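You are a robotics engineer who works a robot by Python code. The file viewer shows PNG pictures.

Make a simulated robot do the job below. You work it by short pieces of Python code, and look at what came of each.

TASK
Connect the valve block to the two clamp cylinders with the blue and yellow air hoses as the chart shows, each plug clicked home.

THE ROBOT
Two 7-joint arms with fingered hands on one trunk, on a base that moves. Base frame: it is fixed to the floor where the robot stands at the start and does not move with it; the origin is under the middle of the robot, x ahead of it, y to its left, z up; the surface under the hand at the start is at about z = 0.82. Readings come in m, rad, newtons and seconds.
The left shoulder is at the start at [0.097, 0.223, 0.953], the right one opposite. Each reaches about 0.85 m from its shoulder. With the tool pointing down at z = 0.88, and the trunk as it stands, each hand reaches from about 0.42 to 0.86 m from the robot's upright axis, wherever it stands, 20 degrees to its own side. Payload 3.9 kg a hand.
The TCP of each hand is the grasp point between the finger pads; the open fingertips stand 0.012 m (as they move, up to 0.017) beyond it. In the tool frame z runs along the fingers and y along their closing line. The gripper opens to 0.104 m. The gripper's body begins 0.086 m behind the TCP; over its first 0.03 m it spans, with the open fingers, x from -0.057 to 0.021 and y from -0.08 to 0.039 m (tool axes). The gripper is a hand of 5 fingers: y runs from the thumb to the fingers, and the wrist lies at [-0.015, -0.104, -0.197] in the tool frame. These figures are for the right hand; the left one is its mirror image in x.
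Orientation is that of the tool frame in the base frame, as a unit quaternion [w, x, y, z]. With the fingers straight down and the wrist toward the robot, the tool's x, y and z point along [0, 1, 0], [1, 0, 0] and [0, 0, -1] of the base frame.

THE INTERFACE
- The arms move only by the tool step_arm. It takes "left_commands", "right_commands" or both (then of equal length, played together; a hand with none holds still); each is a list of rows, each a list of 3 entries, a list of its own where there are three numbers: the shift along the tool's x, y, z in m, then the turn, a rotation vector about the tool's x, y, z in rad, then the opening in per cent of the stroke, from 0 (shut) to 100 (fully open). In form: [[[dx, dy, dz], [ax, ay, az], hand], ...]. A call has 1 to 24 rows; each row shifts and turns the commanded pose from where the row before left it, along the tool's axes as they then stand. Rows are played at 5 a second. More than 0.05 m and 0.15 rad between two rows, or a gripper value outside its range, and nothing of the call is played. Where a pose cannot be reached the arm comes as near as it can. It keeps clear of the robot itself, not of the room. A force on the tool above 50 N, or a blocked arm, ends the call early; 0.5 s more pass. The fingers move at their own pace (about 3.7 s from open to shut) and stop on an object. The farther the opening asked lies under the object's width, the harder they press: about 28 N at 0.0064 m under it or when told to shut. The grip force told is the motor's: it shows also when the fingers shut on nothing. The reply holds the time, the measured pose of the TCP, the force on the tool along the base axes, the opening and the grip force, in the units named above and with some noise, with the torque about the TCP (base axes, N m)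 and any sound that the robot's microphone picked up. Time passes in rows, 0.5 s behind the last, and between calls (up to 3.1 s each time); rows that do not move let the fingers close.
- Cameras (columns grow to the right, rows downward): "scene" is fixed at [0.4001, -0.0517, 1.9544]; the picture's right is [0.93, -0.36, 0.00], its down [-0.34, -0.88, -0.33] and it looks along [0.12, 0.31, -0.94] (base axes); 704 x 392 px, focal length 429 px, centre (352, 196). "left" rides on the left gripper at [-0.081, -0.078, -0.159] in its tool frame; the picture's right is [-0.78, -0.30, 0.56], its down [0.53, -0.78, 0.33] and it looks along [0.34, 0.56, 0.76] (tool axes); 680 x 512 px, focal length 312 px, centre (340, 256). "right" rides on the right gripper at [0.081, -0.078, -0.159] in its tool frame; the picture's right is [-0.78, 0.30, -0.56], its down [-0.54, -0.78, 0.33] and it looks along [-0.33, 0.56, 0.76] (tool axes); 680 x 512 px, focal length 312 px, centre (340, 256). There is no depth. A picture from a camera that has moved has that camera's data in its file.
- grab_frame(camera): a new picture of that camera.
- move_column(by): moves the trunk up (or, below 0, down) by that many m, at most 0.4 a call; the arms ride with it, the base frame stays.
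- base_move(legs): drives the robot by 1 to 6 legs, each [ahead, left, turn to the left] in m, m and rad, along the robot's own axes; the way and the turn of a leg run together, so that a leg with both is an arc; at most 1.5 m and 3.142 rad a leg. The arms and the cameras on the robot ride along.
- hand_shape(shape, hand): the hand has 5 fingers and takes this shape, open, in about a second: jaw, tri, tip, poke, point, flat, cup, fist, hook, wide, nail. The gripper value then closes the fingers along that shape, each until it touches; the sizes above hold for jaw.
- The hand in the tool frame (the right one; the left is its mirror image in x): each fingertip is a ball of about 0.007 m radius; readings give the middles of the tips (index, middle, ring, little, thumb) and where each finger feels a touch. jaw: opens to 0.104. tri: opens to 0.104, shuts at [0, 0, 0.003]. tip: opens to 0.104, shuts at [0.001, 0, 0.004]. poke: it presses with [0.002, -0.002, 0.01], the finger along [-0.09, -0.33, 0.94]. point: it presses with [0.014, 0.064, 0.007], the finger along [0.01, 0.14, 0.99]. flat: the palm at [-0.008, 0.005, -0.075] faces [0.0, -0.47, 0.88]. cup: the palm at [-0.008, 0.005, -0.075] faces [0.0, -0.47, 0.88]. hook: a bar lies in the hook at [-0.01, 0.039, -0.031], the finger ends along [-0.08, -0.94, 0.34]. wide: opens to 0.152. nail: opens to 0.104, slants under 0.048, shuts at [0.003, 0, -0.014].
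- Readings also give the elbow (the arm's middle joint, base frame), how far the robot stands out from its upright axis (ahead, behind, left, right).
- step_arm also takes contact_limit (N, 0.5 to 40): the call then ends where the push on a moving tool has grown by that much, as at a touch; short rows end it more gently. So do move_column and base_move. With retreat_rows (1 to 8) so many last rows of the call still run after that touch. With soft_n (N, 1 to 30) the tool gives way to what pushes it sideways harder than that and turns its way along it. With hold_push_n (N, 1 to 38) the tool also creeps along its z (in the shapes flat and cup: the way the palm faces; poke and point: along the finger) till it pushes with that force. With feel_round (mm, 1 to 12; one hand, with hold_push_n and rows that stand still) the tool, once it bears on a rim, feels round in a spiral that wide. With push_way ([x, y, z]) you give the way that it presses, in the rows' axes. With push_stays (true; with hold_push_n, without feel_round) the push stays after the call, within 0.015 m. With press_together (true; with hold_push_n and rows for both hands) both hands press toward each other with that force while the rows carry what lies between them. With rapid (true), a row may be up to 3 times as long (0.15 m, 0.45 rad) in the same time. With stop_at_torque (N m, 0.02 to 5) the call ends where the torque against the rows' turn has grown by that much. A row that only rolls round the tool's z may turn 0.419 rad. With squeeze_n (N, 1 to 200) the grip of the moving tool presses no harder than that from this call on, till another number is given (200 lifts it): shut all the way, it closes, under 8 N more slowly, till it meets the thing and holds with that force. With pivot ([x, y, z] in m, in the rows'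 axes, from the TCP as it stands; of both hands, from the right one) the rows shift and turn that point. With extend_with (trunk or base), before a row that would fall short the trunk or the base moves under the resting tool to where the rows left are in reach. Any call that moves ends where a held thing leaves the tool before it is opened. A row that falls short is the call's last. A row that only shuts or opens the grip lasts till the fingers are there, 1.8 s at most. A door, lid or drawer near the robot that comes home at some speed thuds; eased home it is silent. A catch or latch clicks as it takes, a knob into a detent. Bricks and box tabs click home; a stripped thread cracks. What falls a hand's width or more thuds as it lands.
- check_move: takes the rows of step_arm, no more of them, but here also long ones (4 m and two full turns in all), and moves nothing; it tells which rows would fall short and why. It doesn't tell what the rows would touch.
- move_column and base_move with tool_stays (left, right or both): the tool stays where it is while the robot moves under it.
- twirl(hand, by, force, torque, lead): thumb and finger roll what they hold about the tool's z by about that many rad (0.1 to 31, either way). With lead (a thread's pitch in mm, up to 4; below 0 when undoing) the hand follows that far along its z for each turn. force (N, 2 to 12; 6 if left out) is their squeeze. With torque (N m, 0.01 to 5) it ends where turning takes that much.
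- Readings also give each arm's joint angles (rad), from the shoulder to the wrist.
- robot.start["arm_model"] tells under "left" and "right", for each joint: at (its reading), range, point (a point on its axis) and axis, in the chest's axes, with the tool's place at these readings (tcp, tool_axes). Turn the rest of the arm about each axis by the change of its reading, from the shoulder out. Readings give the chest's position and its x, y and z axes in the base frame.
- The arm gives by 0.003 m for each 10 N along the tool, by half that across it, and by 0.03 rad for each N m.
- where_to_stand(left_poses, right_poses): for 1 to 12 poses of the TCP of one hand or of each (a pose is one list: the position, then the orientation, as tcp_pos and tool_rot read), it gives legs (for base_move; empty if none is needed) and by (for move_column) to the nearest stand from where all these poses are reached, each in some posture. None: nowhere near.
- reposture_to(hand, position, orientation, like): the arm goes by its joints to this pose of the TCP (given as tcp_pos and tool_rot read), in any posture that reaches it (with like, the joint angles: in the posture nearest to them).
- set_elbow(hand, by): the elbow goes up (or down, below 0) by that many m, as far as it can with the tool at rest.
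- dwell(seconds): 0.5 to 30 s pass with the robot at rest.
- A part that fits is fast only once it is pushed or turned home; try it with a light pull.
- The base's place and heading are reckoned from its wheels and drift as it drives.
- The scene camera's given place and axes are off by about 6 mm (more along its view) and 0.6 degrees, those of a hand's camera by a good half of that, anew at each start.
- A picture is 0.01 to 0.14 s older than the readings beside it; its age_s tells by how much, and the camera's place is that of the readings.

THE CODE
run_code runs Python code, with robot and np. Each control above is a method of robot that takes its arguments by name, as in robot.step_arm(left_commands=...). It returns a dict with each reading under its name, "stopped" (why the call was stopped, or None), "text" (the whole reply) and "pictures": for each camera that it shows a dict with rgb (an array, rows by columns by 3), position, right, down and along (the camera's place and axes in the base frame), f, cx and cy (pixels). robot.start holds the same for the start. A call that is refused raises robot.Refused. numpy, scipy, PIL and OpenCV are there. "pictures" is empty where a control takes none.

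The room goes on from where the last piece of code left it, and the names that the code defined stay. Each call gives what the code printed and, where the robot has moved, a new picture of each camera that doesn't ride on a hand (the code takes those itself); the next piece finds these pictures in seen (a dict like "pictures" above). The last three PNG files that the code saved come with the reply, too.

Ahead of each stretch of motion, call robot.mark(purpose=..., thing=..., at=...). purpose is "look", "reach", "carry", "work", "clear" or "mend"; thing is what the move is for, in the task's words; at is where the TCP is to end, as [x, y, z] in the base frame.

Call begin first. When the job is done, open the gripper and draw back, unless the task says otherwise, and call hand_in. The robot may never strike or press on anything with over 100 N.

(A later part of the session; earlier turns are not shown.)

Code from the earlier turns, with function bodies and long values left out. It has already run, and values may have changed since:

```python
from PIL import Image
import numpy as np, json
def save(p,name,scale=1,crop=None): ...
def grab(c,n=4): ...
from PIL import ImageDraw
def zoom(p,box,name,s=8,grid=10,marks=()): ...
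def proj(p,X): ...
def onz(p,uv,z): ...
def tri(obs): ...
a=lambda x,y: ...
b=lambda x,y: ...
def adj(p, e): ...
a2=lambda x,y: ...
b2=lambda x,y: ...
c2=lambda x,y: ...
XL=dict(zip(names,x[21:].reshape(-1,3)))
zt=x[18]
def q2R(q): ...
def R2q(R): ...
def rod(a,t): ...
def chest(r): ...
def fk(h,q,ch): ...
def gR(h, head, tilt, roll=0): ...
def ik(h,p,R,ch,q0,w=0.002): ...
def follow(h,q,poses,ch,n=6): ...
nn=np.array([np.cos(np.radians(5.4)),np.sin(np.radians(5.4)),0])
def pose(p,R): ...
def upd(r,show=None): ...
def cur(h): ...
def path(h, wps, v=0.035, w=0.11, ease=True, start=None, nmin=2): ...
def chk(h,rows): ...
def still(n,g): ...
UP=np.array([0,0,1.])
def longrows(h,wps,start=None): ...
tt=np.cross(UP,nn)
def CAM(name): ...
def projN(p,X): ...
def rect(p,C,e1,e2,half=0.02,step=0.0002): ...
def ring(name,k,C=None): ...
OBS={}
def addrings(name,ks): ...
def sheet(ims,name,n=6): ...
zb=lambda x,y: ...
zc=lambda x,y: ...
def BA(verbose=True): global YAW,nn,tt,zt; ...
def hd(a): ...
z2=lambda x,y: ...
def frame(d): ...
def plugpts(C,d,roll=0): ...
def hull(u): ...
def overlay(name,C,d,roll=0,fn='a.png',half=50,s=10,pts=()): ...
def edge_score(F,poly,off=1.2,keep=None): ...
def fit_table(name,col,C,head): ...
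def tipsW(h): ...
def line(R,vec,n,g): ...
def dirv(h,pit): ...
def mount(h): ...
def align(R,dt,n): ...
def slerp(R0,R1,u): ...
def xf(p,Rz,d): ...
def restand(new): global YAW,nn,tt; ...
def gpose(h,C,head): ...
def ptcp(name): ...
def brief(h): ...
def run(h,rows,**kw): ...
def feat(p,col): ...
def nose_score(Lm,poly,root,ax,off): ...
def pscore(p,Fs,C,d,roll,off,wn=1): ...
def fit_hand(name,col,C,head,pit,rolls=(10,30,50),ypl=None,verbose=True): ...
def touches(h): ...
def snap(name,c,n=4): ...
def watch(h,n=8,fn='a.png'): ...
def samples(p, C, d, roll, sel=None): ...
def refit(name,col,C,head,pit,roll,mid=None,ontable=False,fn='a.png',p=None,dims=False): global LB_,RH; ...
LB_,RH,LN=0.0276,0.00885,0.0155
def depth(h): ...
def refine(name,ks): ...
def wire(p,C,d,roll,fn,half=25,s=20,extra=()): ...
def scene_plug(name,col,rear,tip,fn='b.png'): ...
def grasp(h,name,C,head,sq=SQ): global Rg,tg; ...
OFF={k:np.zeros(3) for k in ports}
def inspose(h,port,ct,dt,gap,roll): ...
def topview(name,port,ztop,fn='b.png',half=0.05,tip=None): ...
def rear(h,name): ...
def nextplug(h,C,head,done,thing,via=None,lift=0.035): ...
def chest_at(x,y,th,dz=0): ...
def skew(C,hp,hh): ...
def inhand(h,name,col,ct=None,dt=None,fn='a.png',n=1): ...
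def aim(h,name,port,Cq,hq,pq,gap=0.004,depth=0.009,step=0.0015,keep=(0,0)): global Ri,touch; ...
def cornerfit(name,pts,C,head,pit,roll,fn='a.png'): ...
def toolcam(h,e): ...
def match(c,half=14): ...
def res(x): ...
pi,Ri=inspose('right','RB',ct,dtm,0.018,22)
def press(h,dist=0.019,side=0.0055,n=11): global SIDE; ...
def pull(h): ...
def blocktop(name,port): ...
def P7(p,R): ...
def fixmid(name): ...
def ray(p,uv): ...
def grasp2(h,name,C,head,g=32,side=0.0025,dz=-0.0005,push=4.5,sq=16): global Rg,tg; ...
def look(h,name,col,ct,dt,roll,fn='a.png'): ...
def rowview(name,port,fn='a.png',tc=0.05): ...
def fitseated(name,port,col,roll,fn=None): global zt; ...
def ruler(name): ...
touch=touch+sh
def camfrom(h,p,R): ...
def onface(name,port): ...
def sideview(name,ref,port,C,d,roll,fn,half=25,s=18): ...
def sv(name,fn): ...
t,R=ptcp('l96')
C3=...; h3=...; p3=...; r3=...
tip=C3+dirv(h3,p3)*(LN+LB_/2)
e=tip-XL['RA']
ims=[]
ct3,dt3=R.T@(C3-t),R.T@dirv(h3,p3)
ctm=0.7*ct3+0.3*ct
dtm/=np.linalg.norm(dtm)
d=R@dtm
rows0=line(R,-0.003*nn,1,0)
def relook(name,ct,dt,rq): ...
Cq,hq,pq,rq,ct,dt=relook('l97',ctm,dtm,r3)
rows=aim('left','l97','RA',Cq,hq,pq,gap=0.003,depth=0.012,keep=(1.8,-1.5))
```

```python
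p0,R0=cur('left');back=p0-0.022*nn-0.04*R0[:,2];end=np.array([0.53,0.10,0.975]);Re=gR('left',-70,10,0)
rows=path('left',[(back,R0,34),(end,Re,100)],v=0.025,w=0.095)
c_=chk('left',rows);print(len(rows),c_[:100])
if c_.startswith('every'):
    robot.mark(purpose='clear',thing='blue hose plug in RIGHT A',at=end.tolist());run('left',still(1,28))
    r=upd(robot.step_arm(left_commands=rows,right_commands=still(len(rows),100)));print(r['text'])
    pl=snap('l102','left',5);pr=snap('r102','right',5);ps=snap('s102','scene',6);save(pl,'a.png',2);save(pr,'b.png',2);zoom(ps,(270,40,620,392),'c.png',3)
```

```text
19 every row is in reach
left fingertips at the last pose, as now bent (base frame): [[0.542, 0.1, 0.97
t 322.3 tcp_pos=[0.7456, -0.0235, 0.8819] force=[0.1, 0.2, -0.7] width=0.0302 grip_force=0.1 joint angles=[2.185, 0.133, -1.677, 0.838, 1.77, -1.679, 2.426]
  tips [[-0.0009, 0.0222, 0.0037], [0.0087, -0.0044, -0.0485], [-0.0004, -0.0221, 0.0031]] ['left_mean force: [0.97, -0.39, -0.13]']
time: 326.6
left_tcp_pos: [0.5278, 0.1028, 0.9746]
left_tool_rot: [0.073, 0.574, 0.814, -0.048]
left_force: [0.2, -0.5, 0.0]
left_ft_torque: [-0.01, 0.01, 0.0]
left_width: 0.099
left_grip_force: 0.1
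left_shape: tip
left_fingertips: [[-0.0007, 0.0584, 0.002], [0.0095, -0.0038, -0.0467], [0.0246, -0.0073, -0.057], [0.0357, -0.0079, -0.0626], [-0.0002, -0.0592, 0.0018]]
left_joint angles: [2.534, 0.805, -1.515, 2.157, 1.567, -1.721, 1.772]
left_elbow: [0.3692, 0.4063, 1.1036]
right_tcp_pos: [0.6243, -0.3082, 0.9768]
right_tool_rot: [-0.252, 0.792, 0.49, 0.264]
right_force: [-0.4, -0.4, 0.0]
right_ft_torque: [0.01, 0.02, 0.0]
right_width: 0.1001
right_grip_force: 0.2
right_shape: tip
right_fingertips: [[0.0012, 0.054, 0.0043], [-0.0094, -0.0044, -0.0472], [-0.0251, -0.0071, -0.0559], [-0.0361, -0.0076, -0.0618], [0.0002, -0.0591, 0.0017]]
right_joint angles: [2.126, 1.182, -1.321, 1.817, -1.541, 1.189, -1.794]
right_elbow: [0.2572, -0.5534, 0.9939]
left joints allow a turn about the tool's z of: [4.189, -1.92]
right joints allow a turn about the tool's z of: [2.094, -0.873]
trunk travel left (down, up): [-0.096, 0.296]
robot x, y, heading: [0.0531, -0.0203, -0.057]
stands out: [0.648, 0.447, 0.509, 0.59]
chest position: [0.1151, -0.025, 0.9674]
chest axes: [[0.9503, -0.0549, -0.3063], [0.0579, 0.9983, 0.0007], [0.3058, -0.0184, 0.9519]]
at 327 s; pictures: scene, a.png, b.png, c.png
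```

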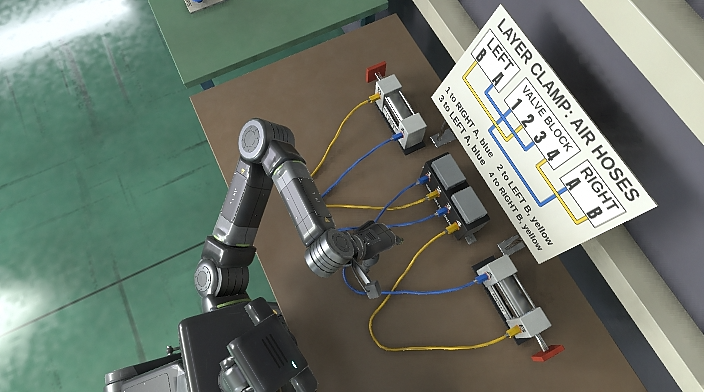

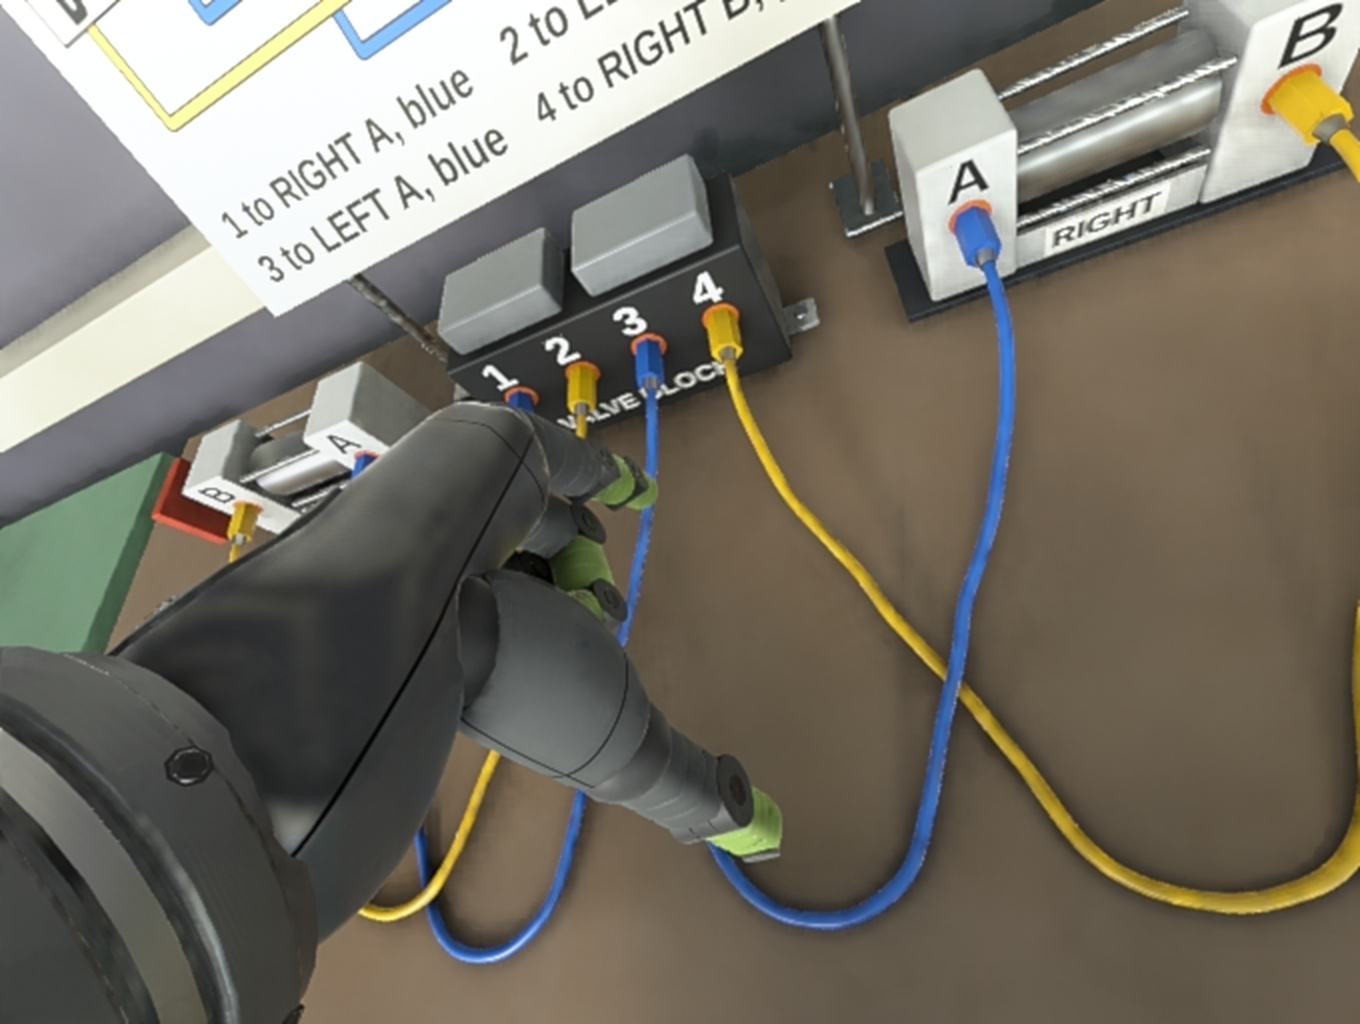

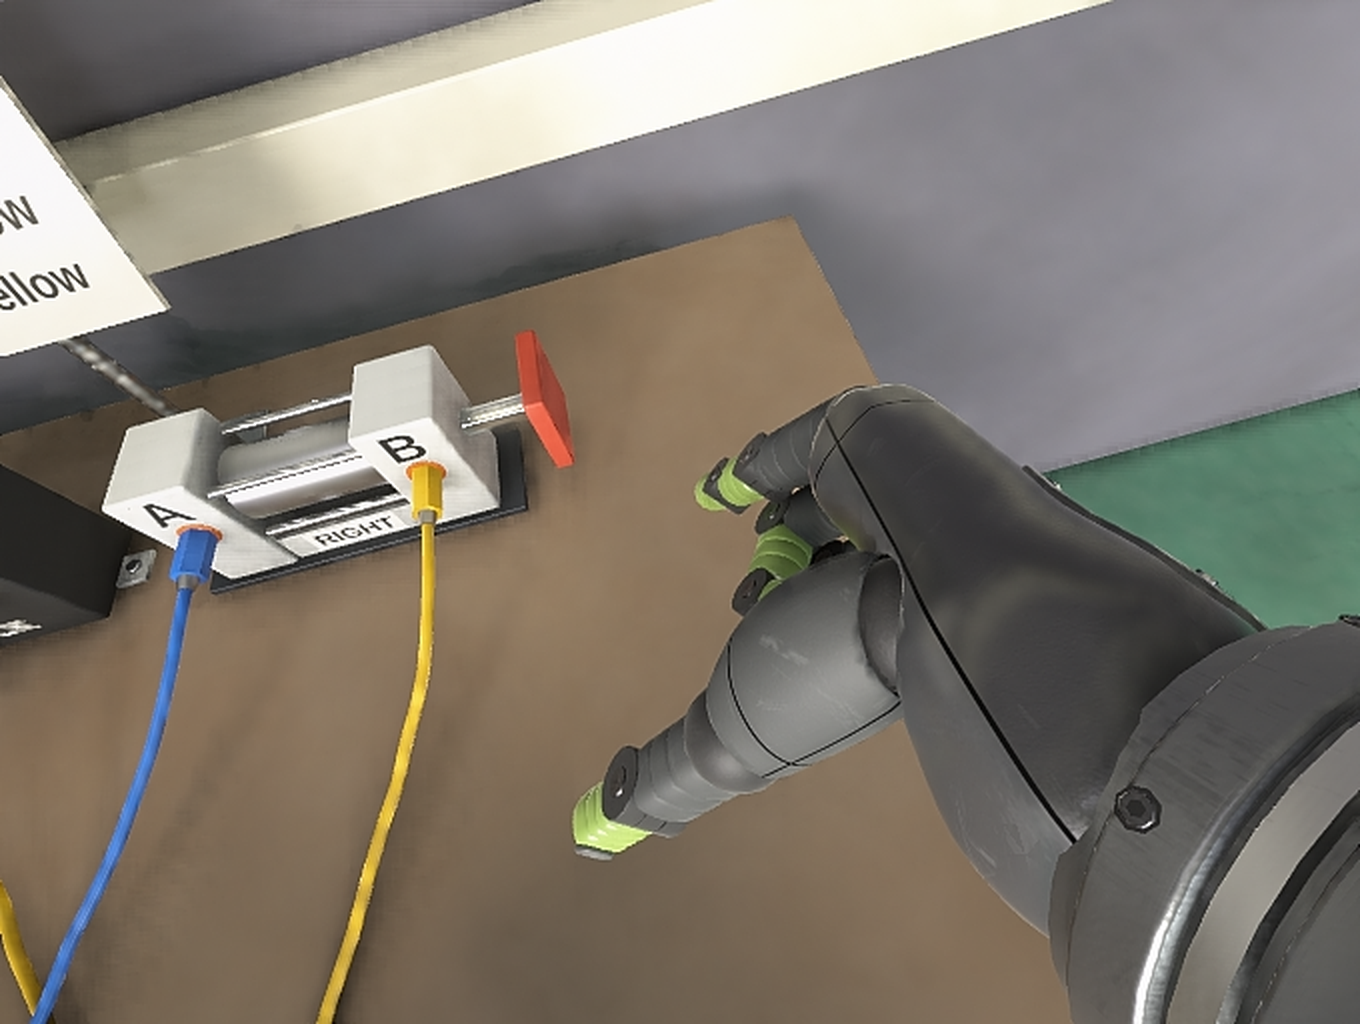

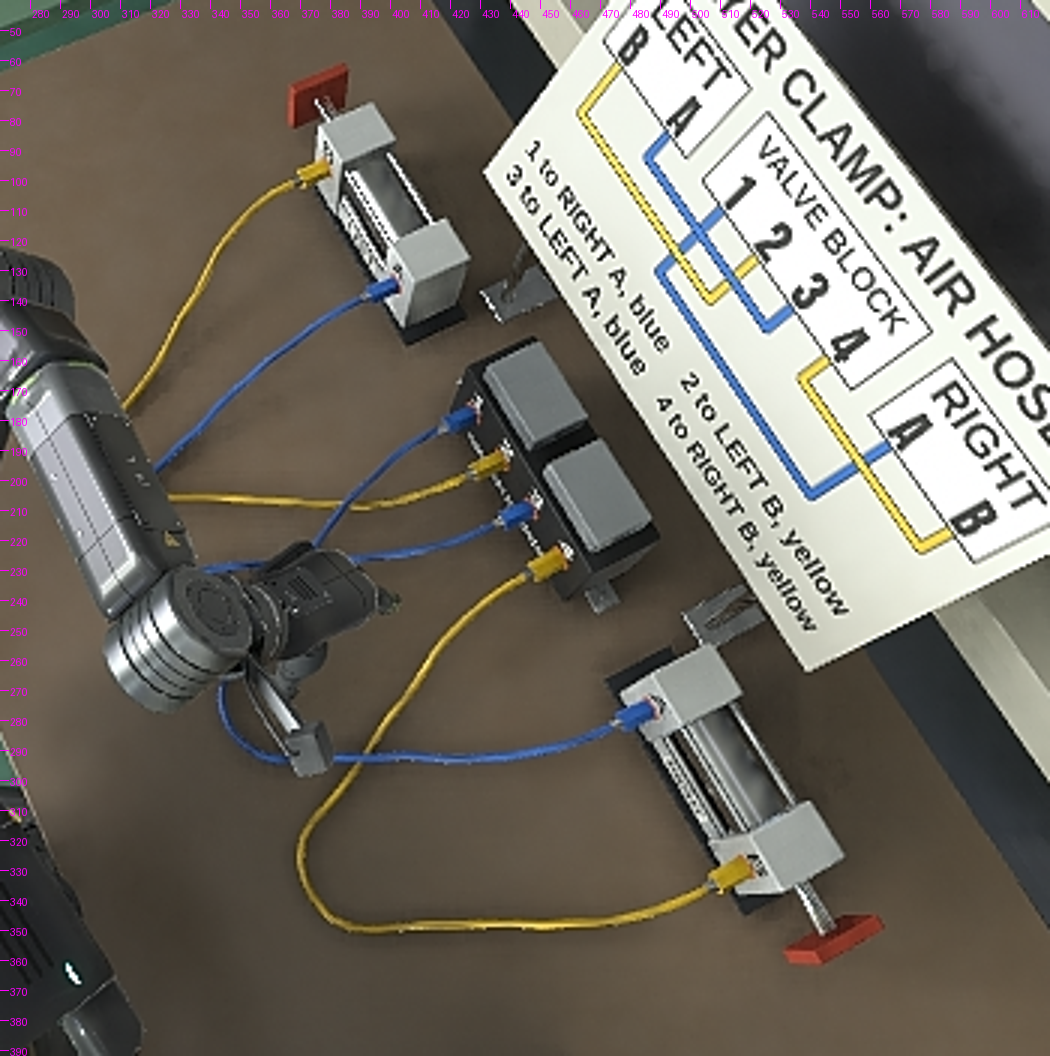

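```python
ims=[]
for k,n_ in [('LB','l102'),('LA','l102'),('1','l102'),('2','l102'),('3','l102'),('4','l102'),('RA','r102'),('RB','r102')]:
    c=CAM(n_);u=proj(c,XL[k]-0.01*nn);im=Image.fromarray(c['rgb']).crop((int(u[0]-25),int(u[1]-25),int(u[0]+25),int(u[1]+25))).resize((350,350),Image.BICUBIC);ImageDraw.Draw(im).text((4,4),k,fill=(255,0,255));ims.append(np.array(im))
sheet(ims,'a.png',4)
```

```text
at 327 s; pictures: a.png
```

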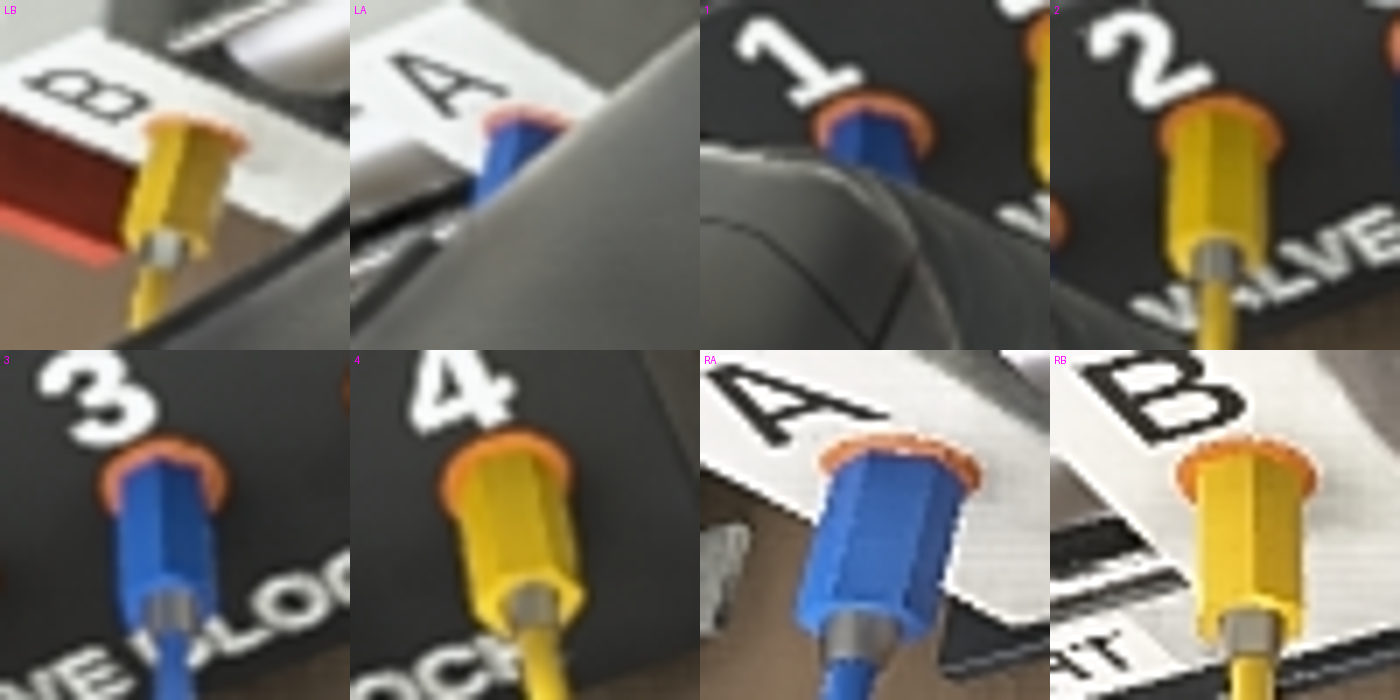

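Request:
hand_in()

```text
Handed in.
```

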